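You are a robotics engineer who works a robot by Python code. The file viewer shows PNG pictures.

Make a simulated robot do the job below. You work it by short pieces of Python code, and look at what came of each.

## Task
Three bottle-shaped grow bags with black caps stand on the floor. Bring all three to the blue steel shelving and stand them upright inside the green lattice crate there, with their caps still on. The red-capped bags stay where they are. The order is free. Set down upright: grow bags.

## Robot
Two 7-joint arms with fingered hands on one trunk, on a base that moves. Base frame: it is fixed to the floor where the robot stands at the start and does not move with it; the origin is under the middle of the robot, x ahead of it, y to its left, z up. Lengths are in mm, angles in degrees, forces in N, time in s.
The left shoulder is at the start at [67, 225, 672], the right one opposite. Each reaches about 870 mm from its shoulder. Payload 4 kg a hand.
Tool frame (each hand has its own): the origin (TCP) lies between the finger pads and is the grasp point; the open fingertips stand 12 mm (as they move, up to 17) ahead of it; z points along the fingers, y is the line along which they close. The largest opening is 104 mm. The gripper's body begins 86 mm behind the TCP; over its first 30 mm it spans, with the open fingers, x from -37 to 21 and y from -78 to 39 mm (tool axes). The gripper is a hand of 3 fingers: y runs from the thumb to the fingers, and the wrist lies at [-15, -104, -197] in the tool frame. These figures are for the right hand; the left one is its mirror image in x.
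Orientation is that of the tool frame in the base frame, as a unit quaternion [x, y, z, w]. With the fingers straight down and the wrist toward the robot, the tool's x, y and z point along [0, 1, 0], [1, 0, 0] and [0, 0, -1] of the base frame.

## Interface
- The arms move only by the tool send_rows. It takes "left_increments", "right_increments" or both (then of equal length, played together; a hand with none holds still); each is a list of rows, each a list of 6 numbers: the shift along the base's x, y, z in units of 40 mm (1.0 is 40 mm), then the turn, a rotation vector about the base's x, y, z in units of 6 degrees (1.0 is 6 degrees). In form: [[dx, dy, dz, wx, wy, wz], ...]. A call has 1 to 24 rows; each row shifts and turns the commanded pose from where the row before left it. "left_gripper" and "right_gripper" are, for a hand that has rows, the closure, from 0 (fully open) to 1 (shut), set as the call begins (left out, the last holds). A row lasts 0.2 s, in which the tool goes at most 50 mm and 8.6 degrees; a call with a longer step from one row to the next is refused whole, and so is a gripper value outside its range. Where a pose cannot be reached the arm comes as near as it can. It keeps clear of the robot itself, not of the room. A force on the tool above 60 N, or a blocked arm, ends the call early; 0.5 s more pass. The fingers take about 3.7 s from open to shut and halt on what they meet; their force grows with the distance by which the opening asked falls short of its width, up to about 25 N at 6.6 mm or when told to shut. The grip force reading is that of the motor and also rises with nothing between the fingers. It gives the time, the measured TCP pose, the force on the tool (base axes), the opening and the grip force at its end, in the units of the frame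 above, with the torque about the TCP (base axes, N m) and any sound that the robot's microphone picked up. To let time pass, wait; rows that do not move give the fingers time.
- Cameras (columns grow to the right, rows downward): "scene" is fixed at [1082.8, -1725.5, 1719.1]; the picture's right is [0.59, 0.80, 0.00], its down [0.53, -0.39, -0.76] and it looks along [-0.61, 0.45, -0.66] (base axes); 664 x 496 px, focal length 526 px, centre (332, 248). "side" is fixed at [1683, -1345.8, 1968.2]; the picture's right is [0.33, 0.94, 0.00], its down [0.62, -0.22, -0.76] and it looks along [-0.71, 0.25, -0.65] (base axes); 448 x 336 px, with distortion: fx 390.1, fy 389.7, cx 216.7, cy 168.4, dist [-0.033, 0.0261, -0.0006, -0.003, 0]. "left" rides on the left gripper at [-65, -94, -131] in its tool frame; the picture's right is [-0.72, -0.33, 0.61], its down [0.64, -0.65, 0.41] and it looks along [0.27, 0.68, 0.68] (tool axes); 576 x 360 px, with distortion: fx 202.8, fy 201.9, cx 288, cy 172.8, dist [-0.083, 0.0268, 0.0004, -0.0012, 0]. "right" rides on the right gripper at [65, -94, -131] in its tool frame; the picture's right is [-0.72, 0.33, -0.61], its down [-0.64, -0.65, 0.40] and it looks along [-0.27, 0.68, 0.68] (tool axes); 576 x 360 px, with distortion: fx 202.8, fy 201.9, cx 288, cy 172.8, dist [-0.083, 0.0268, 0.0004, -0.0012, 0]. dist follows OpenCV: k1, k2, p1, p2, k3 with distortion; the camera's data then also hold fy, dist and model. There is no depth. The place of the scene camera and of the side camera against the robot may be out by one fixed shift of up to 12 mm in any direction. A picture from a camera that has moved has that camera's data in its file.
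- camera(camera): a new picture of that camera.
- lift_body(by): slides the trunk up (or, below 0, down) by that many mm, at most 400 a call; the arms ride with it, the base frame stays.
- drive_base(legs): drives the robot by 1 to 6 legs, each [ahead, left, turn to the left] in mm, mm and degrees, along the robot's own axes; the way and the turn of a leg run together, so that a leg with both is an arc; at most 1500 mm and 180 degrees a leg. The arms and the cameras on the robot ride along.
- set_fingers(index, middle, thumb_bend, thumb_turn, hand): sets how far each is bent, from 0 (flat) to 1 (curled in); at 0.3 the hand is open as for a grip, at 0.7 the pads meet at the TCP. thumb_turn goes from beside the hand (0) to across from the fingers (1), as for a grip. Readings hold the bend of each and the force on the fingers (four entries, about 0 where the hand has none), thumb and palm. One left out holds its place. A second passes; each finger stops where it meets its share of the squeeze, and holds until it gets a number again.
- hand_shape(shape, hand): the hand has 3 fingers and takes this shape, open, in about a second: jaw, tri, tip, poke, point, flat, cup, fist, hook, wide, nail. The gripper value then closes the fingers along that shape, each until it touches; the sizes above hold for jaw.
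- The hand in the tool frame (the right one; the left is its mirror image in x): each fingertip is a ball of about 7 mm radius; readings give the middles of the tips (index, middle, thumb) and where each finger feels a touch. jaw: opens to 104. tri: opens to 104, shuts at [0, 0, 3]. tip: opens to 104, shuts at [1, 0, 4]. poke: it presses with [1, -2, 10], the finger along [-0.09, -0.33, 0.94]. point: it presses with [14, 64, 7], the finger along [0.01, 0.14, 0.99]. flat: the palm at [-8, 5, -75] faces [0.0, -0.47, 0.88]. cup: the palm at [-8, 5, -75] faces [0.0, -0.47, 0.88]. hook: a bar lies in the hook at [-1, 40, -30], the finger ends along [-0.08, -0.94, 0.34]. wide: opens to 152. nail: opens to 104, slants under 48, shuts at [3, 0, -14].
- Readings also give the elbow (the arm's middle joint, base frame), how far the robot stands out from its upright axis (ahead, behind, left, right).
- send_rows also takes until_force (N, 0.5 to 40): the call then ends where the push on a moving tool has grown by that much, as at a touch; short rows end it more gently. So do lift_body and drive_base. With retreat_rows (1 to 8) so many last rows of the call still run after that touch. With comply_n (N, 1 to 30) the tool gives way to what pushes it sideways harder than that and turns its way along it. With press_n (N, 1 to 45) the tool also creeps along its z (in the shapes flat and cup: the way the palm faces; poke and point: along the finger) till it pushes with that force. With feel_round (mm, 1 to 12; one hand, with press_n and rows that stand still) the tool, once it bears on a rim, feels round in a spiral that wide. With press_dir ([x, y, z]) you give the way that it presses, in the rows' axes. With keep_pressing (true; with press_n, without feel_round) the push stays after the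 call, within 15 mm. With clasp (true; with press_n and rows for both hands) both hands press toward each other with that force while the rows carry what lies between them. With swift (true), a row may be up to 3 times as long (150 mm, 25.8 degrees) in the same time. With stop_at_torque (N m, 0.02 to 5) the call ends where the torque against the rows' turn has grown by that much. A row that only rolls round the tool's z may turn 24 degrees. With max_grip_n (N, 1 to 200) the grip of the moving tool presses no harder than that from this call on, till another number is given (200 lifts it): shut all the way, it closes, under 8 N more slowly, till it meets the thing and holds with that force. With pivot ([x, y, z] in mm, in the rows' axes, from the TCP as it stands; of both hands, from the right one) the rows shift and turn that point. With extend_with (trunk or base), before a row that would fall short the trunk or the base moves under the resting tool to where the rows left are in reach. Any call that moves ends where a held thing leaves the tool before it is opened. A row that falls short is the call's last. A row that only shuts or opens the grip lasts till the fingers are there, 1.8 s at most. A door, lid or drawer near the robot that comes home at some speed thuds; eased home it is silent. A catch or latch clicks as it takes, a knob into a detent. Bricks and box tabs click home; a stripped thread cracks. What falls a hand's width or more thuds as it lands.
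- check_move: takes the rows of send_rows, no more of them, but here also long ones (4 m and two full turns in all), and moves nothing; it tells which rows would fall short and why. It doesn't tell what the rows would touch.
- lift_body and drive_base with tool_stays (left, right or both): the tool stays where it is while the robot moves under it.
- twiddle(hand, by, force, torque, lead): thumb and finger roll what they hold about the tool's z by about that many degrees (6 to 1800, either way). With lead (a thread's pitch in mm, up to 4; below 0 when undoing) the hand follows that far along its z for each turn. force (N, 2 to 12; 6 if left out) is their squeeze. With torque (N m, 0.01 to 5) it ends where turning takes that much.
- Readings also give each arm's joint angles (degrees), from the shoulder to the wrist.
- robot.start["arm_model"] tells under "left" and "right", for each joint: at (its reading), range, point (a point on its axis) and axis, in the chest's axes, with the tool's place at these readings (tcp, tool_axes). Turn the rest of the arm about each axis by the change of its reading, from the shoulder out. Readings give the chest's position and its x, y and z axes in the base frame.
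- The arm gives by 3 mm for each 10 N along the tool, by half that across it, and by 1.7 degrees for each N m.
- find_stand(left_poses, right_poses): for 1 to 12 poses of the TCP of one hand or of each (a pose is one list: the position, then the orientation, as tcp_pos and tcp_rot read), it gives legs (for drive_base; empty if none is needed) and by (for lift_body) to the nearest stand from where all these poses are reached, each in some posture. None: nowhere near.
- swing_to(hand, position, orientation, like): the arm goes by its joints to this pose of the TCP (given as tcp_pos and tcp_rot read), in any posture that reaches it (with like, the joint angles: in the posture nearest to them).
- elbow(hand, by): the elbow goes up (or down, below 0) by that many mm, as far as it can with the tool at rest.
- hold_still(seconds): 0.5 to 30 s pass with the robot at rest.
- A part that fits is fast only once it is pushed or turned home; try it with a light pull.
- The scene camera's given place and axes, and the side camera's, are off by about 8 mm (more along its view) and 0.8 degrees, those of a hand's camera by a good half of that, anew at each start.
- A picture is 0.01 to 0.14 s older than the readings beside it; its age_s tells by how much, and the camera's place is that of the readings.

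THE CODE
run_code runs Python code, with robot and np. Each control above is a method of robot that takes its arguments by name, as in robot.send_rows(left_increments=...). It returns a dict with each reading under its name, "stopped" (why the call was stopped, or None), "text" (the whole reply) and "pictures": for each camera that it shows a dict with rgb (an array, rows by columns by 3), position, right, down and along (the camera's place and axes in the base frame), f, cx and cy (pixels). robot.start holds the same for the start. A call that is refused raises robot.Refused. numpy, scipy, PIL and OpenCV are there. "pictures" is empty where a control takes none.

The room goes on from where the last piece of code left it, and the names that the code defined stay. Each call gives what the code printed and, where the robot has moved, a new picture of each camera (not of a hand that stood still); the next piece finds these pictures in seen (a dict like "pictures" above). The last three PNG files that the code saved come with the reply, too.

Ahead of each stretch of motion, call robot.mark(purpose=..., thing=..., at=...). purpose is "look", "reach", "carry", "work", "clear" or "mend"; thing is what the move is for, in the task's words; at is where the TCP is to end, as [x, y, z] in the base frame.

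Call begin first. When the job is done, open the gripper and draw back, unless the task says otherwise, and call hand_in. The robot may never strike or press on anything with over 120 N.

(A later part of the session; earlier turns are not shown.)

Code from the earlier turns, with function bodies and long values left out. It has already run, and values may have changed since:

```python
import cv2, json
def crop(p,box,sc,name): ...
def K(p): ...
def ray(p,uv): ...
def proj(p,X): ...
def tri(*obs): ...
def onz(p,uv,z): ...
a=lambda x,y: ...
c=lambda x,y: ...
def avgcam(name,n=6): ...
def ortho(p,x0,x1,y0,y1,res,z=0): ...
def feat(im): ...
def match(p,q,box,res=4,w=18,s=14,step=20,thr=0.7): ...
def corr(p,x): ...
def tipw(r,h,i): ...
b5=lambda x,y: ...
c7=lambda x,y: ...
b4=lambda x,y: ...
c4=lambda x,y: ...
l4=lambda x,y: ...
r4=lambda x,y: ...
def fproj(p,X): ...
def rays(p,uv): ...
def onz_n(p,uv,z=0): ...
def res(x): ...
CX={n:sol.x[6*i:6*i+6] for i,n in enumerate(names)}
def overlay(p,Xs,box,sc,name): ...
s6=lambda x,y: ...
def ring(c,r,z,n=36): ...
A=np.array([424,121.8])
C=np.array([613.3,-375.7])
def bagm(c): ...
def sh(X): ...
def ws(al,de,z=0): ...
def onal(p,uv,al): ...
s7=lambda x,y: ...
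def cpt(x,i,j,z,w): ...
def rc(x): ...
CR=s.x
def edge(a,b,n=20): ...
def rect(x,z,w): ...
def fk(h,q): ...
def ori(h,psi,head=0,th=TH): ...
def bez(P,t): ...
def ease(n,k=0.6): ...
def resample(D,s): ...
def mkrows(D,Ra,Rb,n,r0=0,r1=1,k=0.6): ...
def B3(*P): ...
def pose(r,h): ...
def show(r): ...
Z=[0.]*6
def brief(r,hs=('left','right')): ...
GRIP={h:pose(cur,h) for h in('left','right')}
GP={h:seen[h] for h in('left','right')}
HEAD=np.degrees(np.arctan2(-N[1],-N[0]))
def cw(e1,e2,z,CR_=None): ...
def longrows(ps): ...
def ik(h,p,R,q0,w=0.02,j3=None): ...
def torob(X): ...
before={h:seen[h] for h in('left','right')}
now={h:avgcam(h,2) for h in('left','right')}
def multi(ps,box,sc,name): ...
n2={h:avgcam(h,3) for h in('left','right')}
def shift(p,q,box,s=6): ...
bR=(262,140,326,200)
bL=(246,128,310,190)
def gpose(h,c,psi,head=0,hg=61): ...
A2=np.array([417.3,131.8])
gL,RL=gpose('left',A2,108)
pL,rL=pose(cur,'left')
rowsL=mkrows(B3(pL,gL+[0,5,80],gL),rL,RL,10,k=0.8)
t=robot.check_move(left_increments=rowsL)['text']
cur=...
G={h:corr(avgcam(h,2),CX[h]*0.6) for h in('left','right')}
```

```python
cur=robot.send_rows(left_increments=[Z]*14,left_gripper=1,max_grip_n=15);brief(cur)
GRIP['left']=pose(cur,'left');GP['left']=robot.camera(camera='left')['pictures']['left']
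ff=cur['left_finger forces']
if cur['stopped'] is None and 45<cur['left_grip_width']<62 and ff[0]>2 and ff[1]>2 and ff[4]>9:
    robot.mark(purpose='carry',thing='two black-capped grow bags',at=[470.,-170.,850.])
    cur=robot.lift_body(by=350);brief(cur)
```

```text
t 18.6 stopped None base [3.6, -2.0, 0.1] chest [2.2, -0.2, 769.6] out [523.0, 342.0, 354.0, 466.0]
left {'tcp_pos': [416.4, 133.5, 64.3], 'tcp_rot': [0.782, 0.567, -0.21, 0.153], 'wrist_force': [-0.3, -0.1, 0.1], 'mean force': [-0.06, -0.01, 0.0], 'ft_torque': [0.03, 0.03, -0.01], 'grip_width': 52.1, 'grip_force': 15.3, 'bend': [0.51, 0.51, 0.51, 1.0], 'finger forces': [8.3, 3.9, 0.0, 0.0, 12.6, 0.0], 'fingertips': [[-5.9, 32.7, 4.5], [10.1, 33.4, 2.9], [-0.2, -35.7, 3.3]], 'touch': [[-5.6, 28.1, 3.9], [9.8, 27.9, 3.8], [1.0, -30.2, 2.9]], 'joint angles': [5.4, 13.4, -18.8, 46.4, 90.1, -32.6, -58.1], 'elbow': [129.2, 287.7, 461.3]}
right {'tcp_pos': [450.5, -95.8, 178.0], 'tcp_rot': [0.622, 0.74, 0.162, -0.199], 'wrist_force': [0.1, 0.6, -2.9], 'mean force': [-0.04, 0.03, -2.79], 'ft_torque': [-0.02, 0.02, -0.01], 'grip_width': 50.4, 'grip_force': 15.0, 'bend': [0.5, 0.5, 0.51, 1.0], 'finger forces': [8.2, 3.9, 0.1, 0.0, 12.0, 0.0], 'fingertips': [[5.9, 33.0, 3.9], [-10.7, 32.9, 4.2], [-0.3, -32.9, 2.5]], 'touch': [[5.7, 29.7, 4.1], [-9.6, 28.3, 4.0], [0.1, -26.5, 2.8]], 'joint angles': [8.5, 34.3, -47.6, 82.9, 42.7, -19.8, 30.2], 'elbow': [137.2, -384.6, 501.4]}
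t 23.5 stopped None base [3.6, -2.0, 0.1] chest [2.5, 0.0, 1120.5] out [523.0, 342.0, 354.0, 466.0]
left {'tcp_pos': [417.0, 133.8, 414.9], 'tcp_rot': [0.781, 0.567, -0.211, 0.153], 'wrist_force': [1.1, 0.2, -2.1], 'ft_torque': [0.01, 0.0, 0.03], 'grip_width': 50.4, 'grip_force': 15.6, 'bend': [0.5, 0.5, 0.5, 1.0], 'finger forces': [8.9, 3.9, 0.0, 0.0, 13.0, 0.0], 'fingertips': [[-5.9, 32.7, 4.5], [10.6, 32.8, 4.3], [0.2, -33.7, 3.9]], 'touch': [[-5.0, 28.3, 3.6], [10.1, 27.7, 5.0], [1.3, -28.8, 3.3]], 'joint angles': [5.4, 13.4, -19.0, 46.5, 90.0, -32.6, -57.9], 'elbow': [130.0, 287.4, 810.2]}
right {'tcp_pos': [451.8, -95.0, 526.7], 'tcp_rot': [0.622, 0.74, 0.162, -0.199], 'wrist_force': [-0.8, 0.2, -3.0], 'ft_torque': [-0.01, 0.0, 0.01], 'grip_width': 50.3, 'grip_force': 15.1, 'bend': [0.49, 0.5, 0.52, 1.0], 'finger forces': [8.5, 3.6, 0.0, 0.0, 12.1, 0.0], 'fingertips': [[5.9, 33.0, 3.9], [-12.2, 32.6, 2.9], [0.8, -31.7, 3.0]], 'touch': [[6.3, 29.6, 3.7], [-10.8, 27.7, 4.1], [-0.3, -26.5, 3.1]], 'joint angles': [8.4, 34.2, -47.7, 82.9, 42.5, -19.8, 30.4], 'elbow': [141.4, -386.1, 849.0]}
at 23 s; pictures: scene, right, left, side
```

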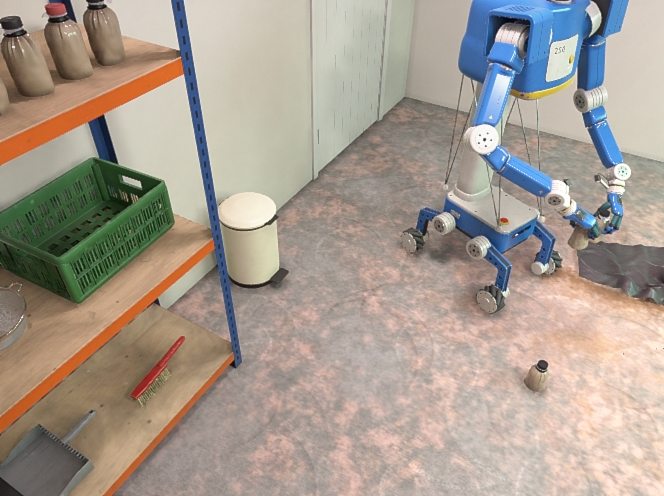

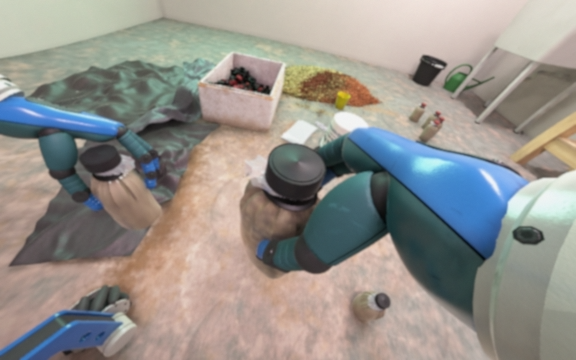

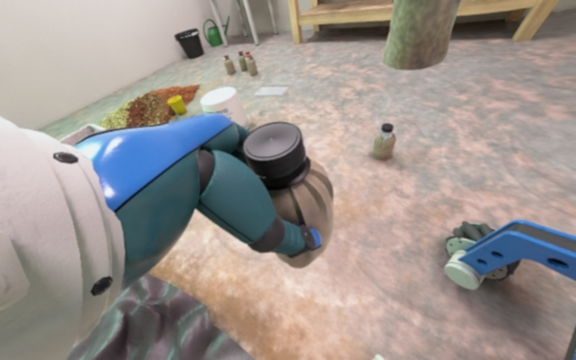

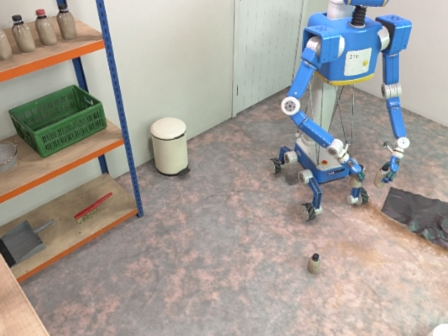

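```python
pl=corr(seen['left'],CX['left']*0.6)
print('bench legs',sh(onz(pl,(521,40),0)),sh(onz(pl,(298,43),0)))
bL=(246,118,310,180)
print(shift(GP['left'],seen['left'],bL),shift(GP['right'],seen['right'],bR))
pL,rL=pose(cur,'left');pR,rR=pose(cur,'right')
rowsL=mkrows(B3(pL,[440,120,700],[470,70,842]),rL,ori('left',58),16)
rowsR=mkrows(B3(pR,[470,-170,850]),rR,ori('right',48),16)
t=robot.check_move(left_increments=rowsL,right_increments=rowsR)['text'];print(t)
assert 'every row is in reach' in t
cur=robot.send_rows(left_increments=rowsL,right_increments=rowsR);brief(cur)
```

```text
bench legs [828. 472.   0.] [ 848. 2127.    0.]
(-2.28, 0.83, 0.95) (0.64, -0.29, 0.94)
every row is in reach
left fingertips at the last pose, as now bent (base frame): [[502.0, 81.0, 841.0], [494.0, 93.0, 832.0], [442.0, 50.0, 839.0]]
right fingertips at the last pose, as now bent (base frame): [[500.0, -188.0, 851.0], [488.0, -199.0, 842.0], [447.0, -147.0, 849.0]]
t 27.6 stopped None base [3.6, -2.0, 0.1] chest [2.4, -0.2, 1120.6] out [518.0, 343.0, 352.0, 357.0]
left {'tcp_pos': [471.3, 68.6, 840.3], 'tcp_rot': [0.47, 0.845, -0.126, 0.223], 'wrist_force': [-0.8, 1.2, -3.3], 'ft_torque': [-0.05, 0.01, 0.04], 'grip_width': 50.4, 'grip_force': 15.1, 'bend': [0.5, 0.5, 0.5, 1.0], 'finger forces': [8.9, 4.1, 0.0, 0.0, 13.1, 0.1], 'fingertips': [[-5.9, 32.7, 4.5], [10.6, 32.8, 4.3], [0.2, -33.7, 3.9]], 'touch': [[-5.0, 28.0, 4.5], [9.9, 27.6, 5.3], [1.0, -29.5, 3.5]], 'joint angles': [6.4, 12.9, -29.7, 135.4, -10.0, -94.7, 73.8], 'elbow': [132.7, 282.2, 809.7]}
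right {'tcp_pos': [471.2, -171.4, 849.5], 'tcp_rot': [0.883, 0.392, 0.236, -0.105], 'wrist_force': [0.2, -0.6, -2.1], 'ft_torque': [-0.01, 0.01, -0.02], 'grip_width': 50.4, 'grip_force': 15.1, 'bend': [0.49, 0.5, 0.52, 1.0], 'finger forces': [8.0, 4.2, 0.0, 0.0, 12.2, 0.1], 'fingertips': [[5.9, 33.0, 3.9], [-11.0, 33.2, 3.5], [0.2, -32.2, 2.4]], 'touch': [[6.5, 29.5, 4.2], [-10.7, 29.1, 4.3], [-0.6, -26.9, 3.1]], 'joint angles': [-0.5, 13.7, -14.7, 140.9, -7.2, -94.9, 69.2], 'elbow': [95.2, -295.6, 806.9]}
at 28 s; pictures: scene, right, left, side
```

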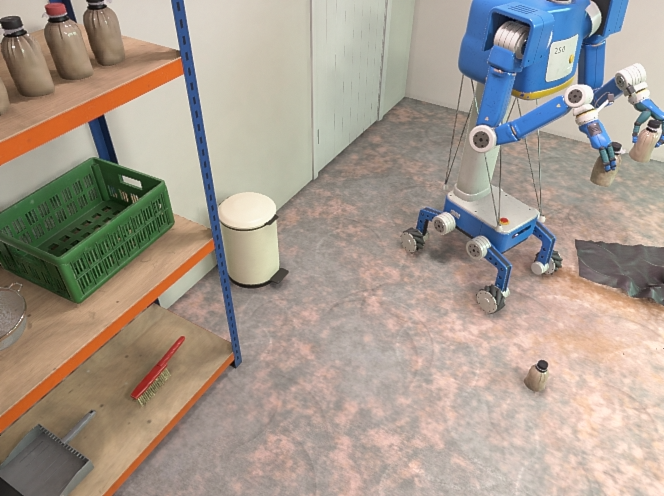

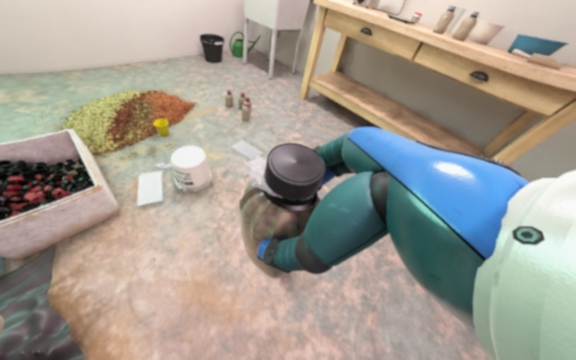

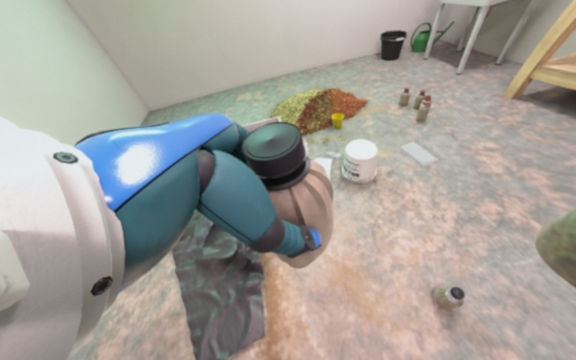

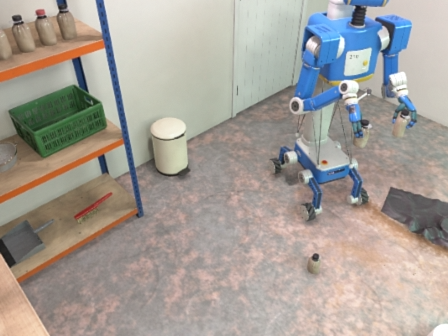

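```python
print(shift(GP['left'],seen['left'],bL),shift(GP['right'],seen['right'],bR))
def R2(a): a=np.radians(a);return np.array([[np.cos(a),-np.sin(a)],[np.sin(a),np.cos(a)]])
def Vm(a):
    t=np.radians(a)
    if abs(t)<1e-6: return np.eye(2)
    return np.array([[np.sin(t),-(1-np.cos(t))],[1-np.cos(t),np.sin(t)]])/t
def leg(a,b):
    da=(b[2]-a[2]+180)%360-180
    v=np.linalg.solve(Vm(da),R2(-a[2])@(np.array(b[:2])-a[:2]));return [float(v[0]),float(v[1]),float(da)]
def simlegs(a,legs,n=30):
    out=[];a=np.array(a,float)
    for l in legs:
        for u in np.linspace(0,1,n): 
            b=np.r_[a[:2]+R2(a[2])@Vm(l[2]*u)@(np.array(l[:2])*u),a[2]+l[2]*u];out.append(b)
        a=b
    return np.array(out)
def rectd(P,hx0,hx1,hy0,hy1): return np.hypot(max(hx0-P[0],0,P[0]-hx1),max(hy0-P[1],0,P[1]-hy1))
def clear(path,hands=(250,520,-230,130)):
    res={}
    for b in path:
        loc=lambda X:R2(-b[2])@(np.array(X[:2])-b[:2])
        cs=[sh(b[:2]+R2(b[2])@[i*342,j*313]) for i in(-1,1) for j in(-1,1)]
        hs=[sh(b[:2]+R2(b[2])@[x,y]) for x in hands[:2] for y in hands[2:]]
        d={'C':rectd(loc(C),-342,342,-313,313)-38,'post':rectd(loc(ws(-20,-15)),-342,342,-357,357)-28,'bin':rectd(loc([-437,-811]),-342,342,-313,313),
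           'shelf':min([c_[1] for c_ in cs if c_[0]>-60]+[999]),'table':783-max(c_[0] for c_ in cs+hs),'handpost':rectd(loc(ws(-20,-15)),*hands)-28,'handdepth':min(c_[1] for c_ in hs),
           'sheet':rectd(loc([335,290]),-342,342,-313,313)}
        for k in d: res[k]=round(min(res.get(k,1e9),d[k]))
    return res
def bp(al,de,off): return np.r_[ws(al,de)[:2],HEAD+off]
b0=np.array(cur['robot x, y, heading']);print(sh(b0))
for W in ([bp(-850,545,90),bp(-60,560,90),bp(310,450,0)],[bp(-850,545,90),bp(-120,545,90),bp(310,450,0)],[bp(-800,520,90),bp(-150,520,90),bp(310,450,0)]):
    LG=[leg(a_,b_) for a_,b_ in zip([b0]+W[:-1],W)]
    print(np.round(LG).tolist(),clear(simlegs(b0,LG)))
```

```text
(-2.93, 0.69, 0.81) (0.06, -0.13, 0.91)
[-1114.   599.     0.]
[[200.0, -203.0, -68.0], [790.0, 15.0, 0.0], [377.0, 204.0, -90.0]] {'C': 65, 'post': 77, 'bin': 348, 'shelf': 96, 'table': 121, 'handpost': 72, 'handdepth': -70, 'sheet': 0}
[[200.0, -203.0, -68.0], [730.0, 0.0, 0.0], [412.0, 263.0, -90.0]] {'C': 65, 'post': 79, 'bin': 348, 'shelf': 101, 'table': 134, 'handpost': 72, 'handdepth': -70, 'sheet': 0}
[[230.0, -255.0, -68.0], [650.0, 0.0, 0.0], [416.0, 306.0, -90.0]] {'C': 53, 'post': 76, 'bin': 323, 'shelf': 100, 'table': 142, 'handpost': 72, 'handdepth': -70, 'sheet': 0}
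at 28 s; pictures: none, as the robot has not moved
```

```python
W=[bp(-960,535,90),bp(-110,545,90),bp(310,450,0)]
LG=[leg(a_,b_) for a_,b_ in zip([b0]+W[:-1],W)]
print(np.round(LG).tolist(),clear(simlegs(b0,LG)))
pre={h:seen[h] for h in('left','right')}
robot.mark(purpose='carry',thing='two black-capped grow bags to the blue steel shelving',at=[float(x) for x in ws(140,-20,850)])
cur=robot.drive_base(legs=[LG[0]]);brief(cur)
b1=np.array(cur['robot x, y, heading']);print(b1,W[0])
if cur['stopped'] is None and np.linalg.norm(b1[:2]-W[0][:2])<30:
    l2=leg(b1,W[1]);print(l2,clear(simlegs(b1,[l2])))
    cur=robot.drive_base(legs=[l2]);brief(cur)
nw={h:avgcam(h,2) for h in('left','right')}
multi([GP['left'],pre['left'],nw['left']],(230,110,350,290),4,'a.png')
multi([GP['right'],pre['right'],nw['right']],(220,130,350,290),4,'b.png')
```

```text
[[98.0, -147.0, -68.0], [850.0, 10.0, 0.0], [404.0, 255.0, -90.0]] {'C': 125, 'post': 78, 'bin': 340, 'shelf': 100, 'table': 133, 'handpost': 72, 'handdepth': -70, 'sheet': 0}
t 30.9 stopped None base [1.2, -166.0, -67.6] chest [-2.2, -169.2, 1120.7] out [518.0, 343.0, 352.0, 358.0]
left {'tcp_pos': [239.6, -577.4, 840.6], 'tcp_rot': [0.861, 0.44, -0.226, 0.116], 'wrist_force': [0.4, 0.2, -4.0], 'ft_torque': [-0.01, 0.01, 0.0], 'grip_width': 50.4, 'grip_force': 14.9, 'bend': [0.5, 0.5, 0.5, 1.0], 'finger forces': [8.9, 4.0, 0.0, 0.0, 13.0, 0.1], 'fingertips': [[-5.9, 32.7, 4.5], [10.6, 32.8, 4.3], [0.2, -33.7, 3.9]], 'touch': [[-5.1, 28.6, 3.6], [10.1, 28.0, 4.7], [0.4, -29.1, 3.6]], 'joint angles': [6.4, 12.9, -29.7, 135.4, -10.0, -94.7, 73.8], 'elbow': [309.0, -183.6, 811.8]}
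right {'tcp_pos': [16.2, -666.6, 851.4], 'tcp_rot': [0.951, -0.167, 0.256, 0.044], 'wrist_force': [-0.8, -0.2, -3.1], 'ft_torque': [-0.03, 0.01, 0.02], 'grip_width': 50.4, 'grip_force': 15.0, 'bend': [0.49, 0.5, 0.52, 1.0], 'finger forces': [8.0, 4.1, 0.0, 0.0, 12.1, 0.0], 'fingertips': [[5.9, 33.0, 3.9], [-11.0, 33.2, 3.5], [0.2, -32.2, 2.4]], 'touch': [[6.0, 29.4, 3.4], [-11.7, 29.1, 3.5], [-0.3, -27.5, 3.0]], 'joint angles': [-0.5, 13.7, -14.8, 141.0, -7.3, -95.0, 69.2], 'elbow': [-238.1, -366.2, 807.9]}
[   1.2 -166.   -67.6] [   2.901      -168.549       -67.60490619]
[853.0248882134752, 10.565270610521589, -0.004906191246163871] {'C': 126, 'post': 172, 'bin': 339, 'shelf': 229, 'table': 373, 'handpost': 297, 'handdepth': 304, 'sheet': 169}
t 35.3 stopped None base [335.6, -951.4, -67.2] chest [336.2, -957.7, 1120.0] out [519.0, 345.0, 352.0, 357.0]
left {'tcp_pos': [582.7, -1360.4, 839.9], 'tcp_rot': [0.859, 0.444, -0.227, 0.116], 'wrist_force': [1.0, 0.1, -3.6], 'ft_torque': [0.03, -0.01, -0.03], 'grip_width': 50.4, 'grip_force': 15.1, 'bend': [0.5, 0.5, 0.5, 1.0], 'finger forces': [9.2, 3.9, 0.0, 0.0, 13.4, 0.0], 'fingertips': [[-5.9, 32.7, 4.5], [10.6, 32.8, 4.3], [0.2, -33.7, 3.9]], 'touch': [[-5.2, 28.2, 3.7], [9.9, 28.6, 5.8], [-0.4, -28.3, 3.3]], 'joint angles': [6.4, 12.9, -29.7, 135.5, -10.0, -94.7, 73.8], 'elbow': [645.6, -968.5, 809.8]}
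right {'tcp_pos': [359.1, -1453.5, 850.2], 'tcp_rot': [0.952, -0.163, 0.256, 0.042], 'wrist_force': [-0.3, 0.7, -2.4], 'ft_torque': [0.0, -0.01, 0.01], 'grip_width': 50.4, 'grip_force': 15.5, 'bend': [0.49, 0.5, 0.52, 1.0], 'finger forces': [8.0, 4.2, 0.0, 0.1, 12.2, 0.1], 'fingertips': [[5.9, 33.0, 3.9], [-11.0, 33.2, 3.5], [0.2, -32.2, 2.4]], 'touch': [[6.2, 29.6, 4.0], [-11.4, 29.8, 3.7], [1.0, -27.2, 2.5]], 'joint angles': [-0.5, 13.7, -14.8, 141.0, -7.3, -95.1, 69.2], 'elbow': [104.3, -1153.4, 806.3]}
at 35 s; pictures: scene, right, left, side, a.png, b.png
```

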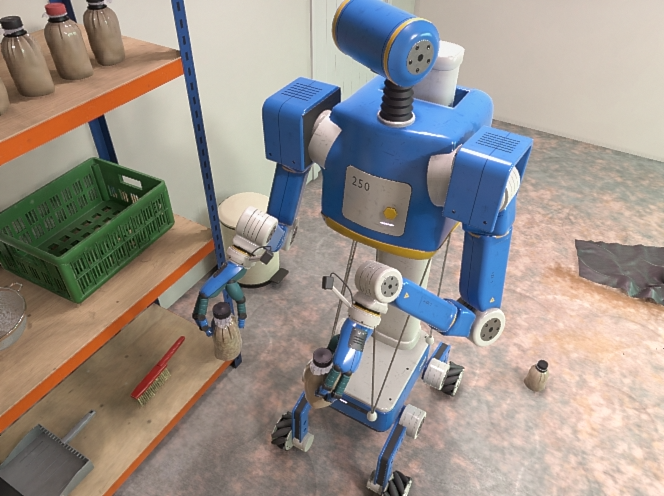

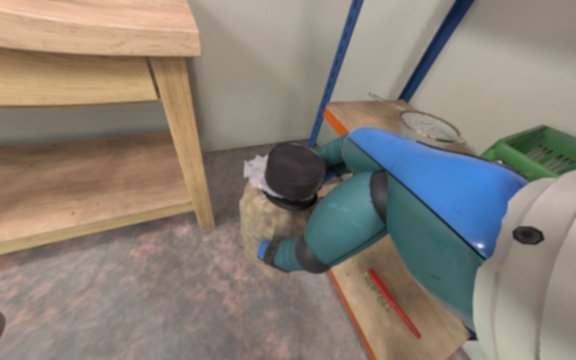

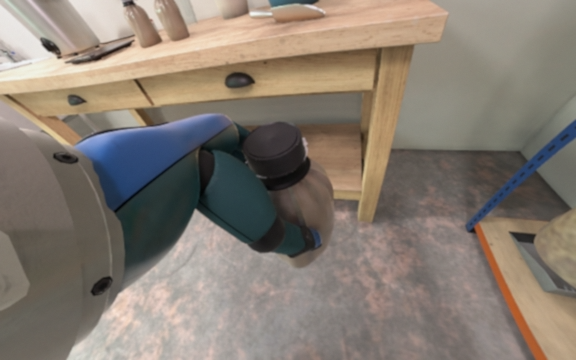

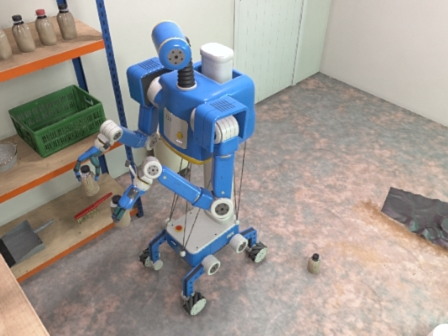

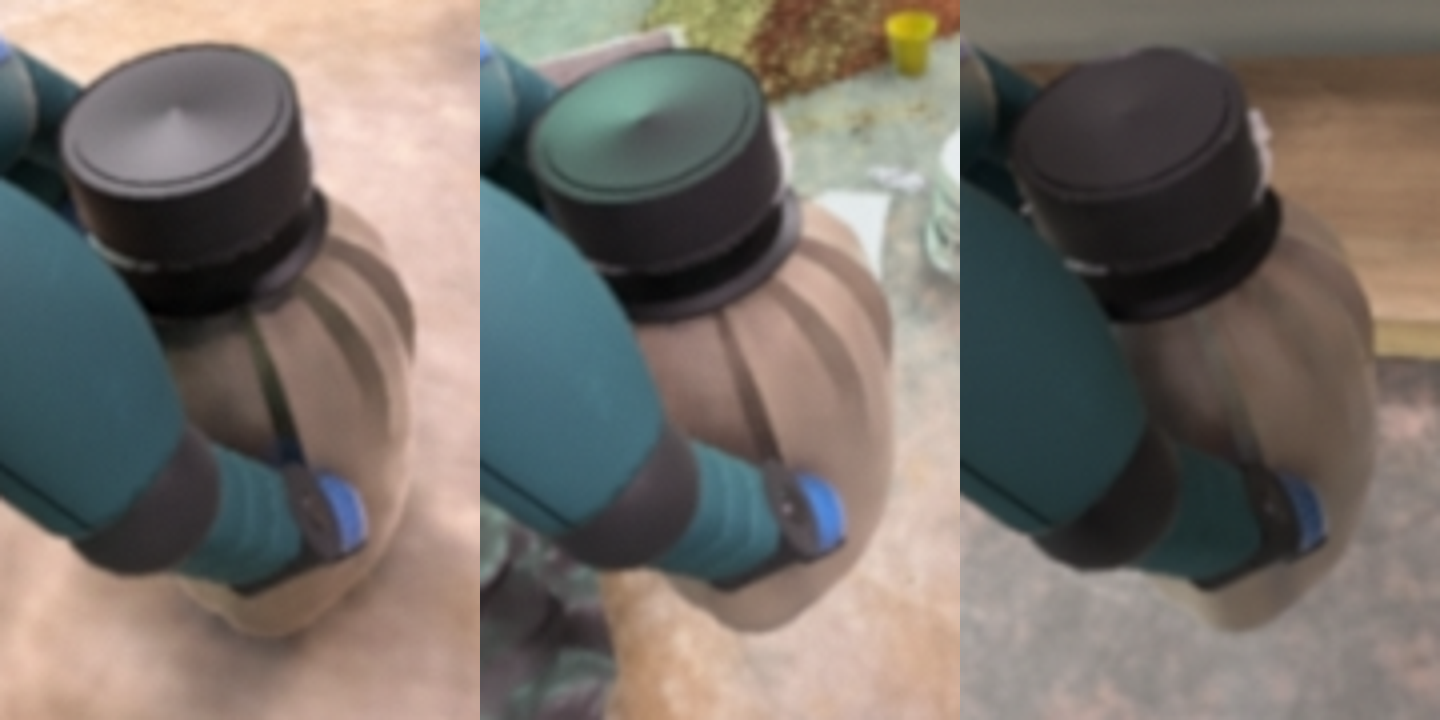

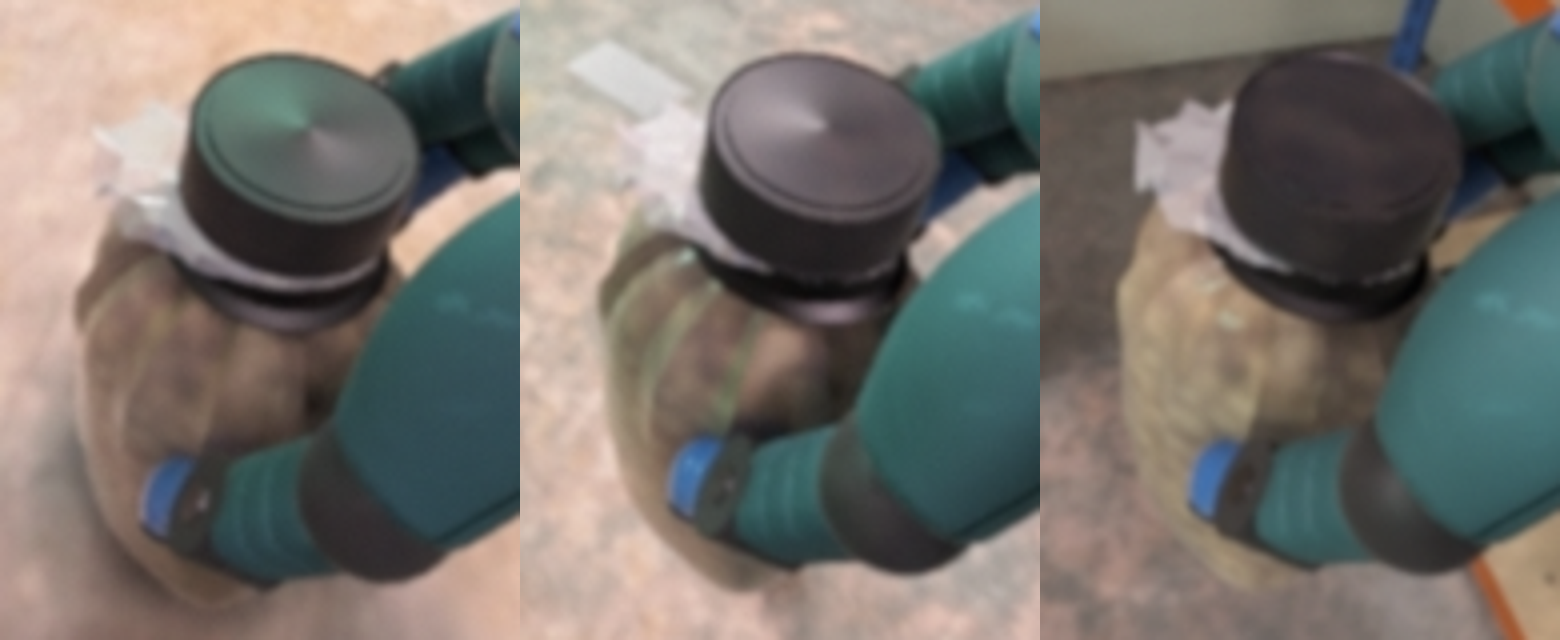

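```python
G={h:corr(nw[h],CX[h]*0.6) for h in nw};G1=G;cur1=cur;nw1=nw
print('bench corner',sh(tri((G['right'],(199,33)),(G['left'],(447,13)))[0]),tri((G['right'],(199,33)),(G['left'],(447,13)))[1])
print('leg',sh(onz(G['right'],(214,228),0)),sh(onz(G['left'],(372,223),0)),'left post',sh(onz(G['left'],(468,231),0)))
print('shelf corner',sh(onz(G['right'],(328,106),672)),'crate back-left',onz(G['right'],(544,125),833),cpt(CR,1,-1,833,0))
s1=corr(avgcam('scene',3),CX['scene']);d1=corr(avgcam('side',3),CX['side'])
def handpts(r,h):
    p,R=pose(r,h);s=1 if h=='right' else -1
    return [tipw(r,h,i) for i in range(3)]+[p+R.apply([-15*s,-104,-197]),p+R.apply([65*s,-94,-131])]
X=handpts(cur,'left')+handpts(cur,'right')
for h,dz in(('left',135-64.5),('right',135-73.8)):
    p,R=pose(cur,h);c_=p+R.apply([0,0,4]);X+=ring(c_,18,p[2]+dz,16)
overlay(s1,X,(180,195,420,420),5,'a.png')
overlay(d1,X,(60,110,180,235),8,'b.png')
```

```text
bench corner [791. 396. 874.] [0.7, 0.7]
leg [821. 439.   0.] [820. 430.   0.] left post [824.  -4.   0.]
shelf corner [811.  -2. 672.] crate back-left [ -347.1 -1802.    833. ] [ -347.33255855 -1805.89494516   833.        ]
at 35 s; pictures: a.png, b.png
```

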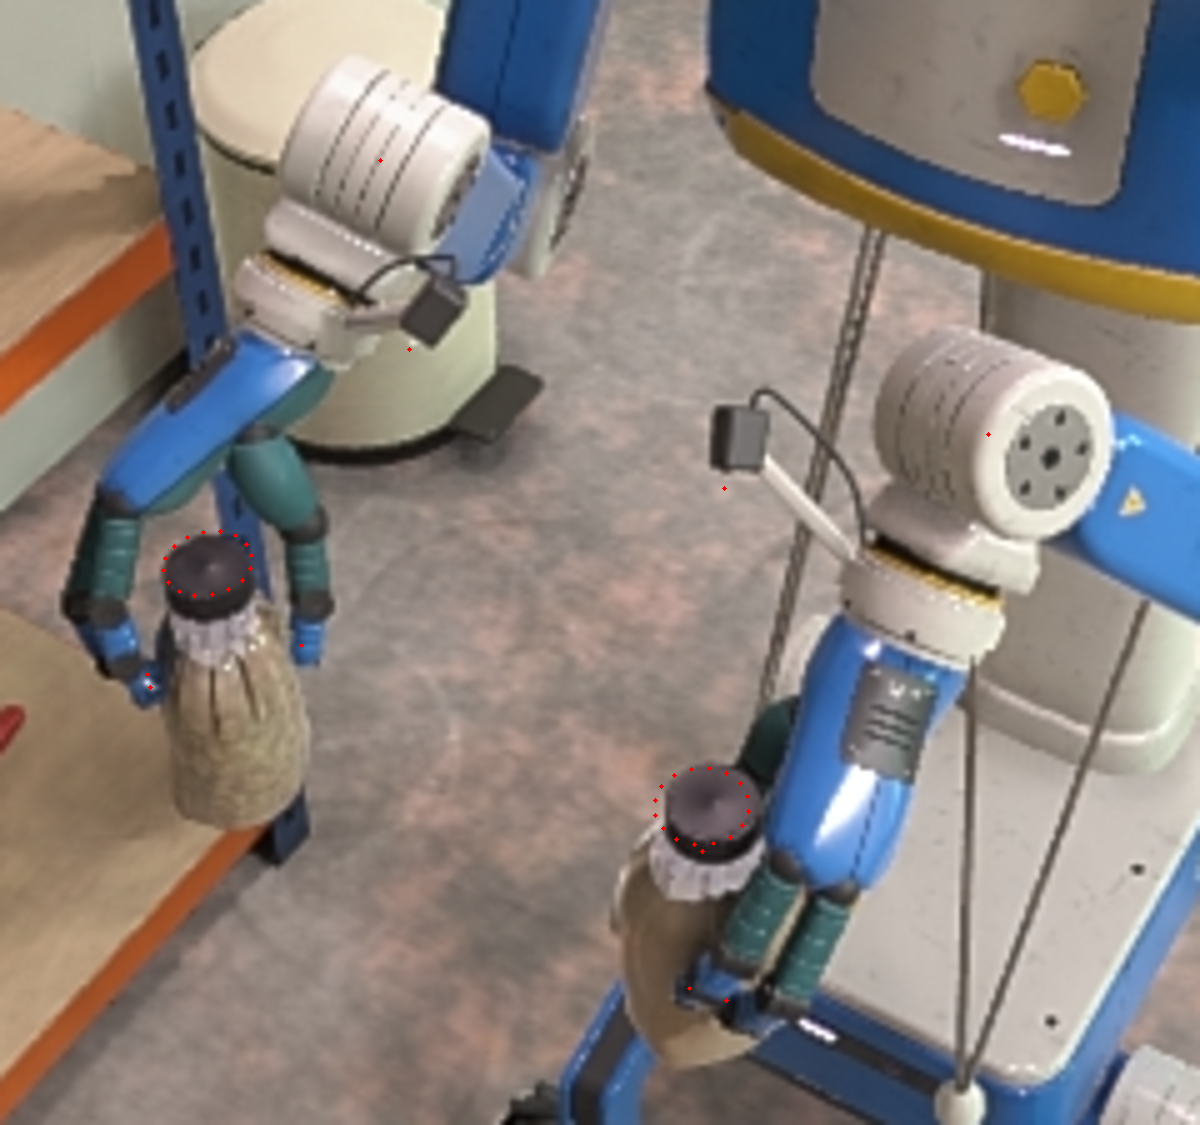

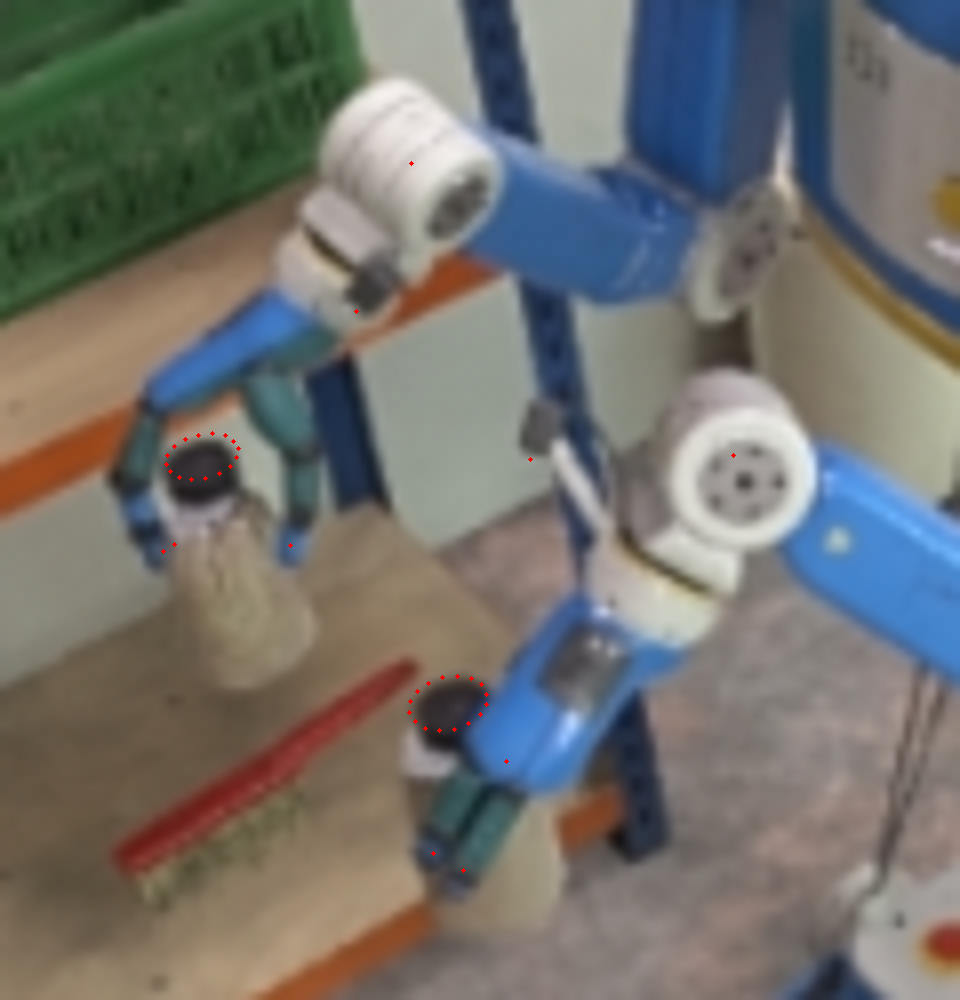

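```python
b2=np.array(cur['robot x, y, heading']);l3=leg(b2,bp(310,448,0));print(l3,clear(simlegs(b2,[l3])))
cur=robot.drive_base(legs=[l3]);brief(cur)
print(sh(cur['robot x, y, heading']),[sh(cur[h+k]) for h in('left','right') for k in('_tcp_pos','_elbow')])
nw={h:avgcam(h,3) for h in('left','right')};G={h:corr(nw[h],CX[h]*0.6) for h in nw};G2=G;nw2=nw;cur2=cur
for h,nm in(('left','a.png'),('right','b.png')):
    overlay(G[h],rect(CR,CR[6],10)+rect(CR,CR[5]+8,10),(100,0,576,330),3,nm)
```

```text
[406.4079916669707, 252.5872002419079, -90.40490619124616] {'C': 142, 'post': 76, 'bin': 356, 'shelf': 98, 'table': 132, 'handpost': 72, 'handdepth': -72, 'sheet': 820}
t 39.7 stopped None base [402.1, -1378.3, -157.8] chest [402.8, -1377.1, 1119.7] out [518.0, 341.0, 352.0, 357.0]
left {'tcp_pos': [-6.5, -1618.5, 841.0], 'tcp_rot': [0.919, -0.3, -0.242, -0.08], 'wrist_force': [0.4, 0.4, -1.8], 'ft_torque': [0.02, 0.03, 0.01], 'grip_width': 50.4, 'grip_force': 15.1, 'bend': [0.5, 0.5, 0.5, 1.0], 'finger forces': [9.1, 3.9, 0.0, 0.0, 13.3, 0.1], 'fingertips': [[-5.9, 32.7, 4.5], [10.6, 32.8, 4.3], [0.2, -33.7, 3.9]], 'touch': [[-4.8, 27.9, 3.7], [9.7, 28.3, 5.3], [0.6, -28.8, 2.1]], 'joint angles': [6.4, 12.9, -29.7, 135.4, -10.0, -94.7, 73.8], 'elbow': [385.1, -1684.9, 812.7]}
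right {'tcp_pos': [-96.5, -1395.5, 851.2], 'tcp_rot': [-0.554, 0.791, -0.149, -0.212], 'wrist_force': [-0.1, 0.1, -3.1], 'ft_torque': [-0.01, -0.03, 0.01], 'grip_width': 50.4, 'grip_force': 14.8, 'bend': [0.49, 0.5, 0.52, 1.0], 'finger forces': [7.9, 4.3, 0.0, 0.0, 12.4, 0.0], 'fingertips': [[5.9, 33.0, 3.9], [-11.0, 33.2, 3.5], [0.2, -32.2, 2.4]], 'touch': [[6.1, 29.9, 4.0], [-11.2, 29.5, 4.5], [-0.5, -26.9, 2.8]], 'joint angles': [-0.5, 13.7, -14.8, 141.0, -7.3, -95.0, 69.2], 'elbow': [202.0, -1142.8, 808.0]}
cut short leg 1
[ 311.  443. -158.] [array([377., -26., 841.]), array([588., 311., 813.]), array([137., -24., 851.]), array([ 17., 348., 808.])]
at 40 s; pictures: scene, right, left, side, a.png, b.png
```

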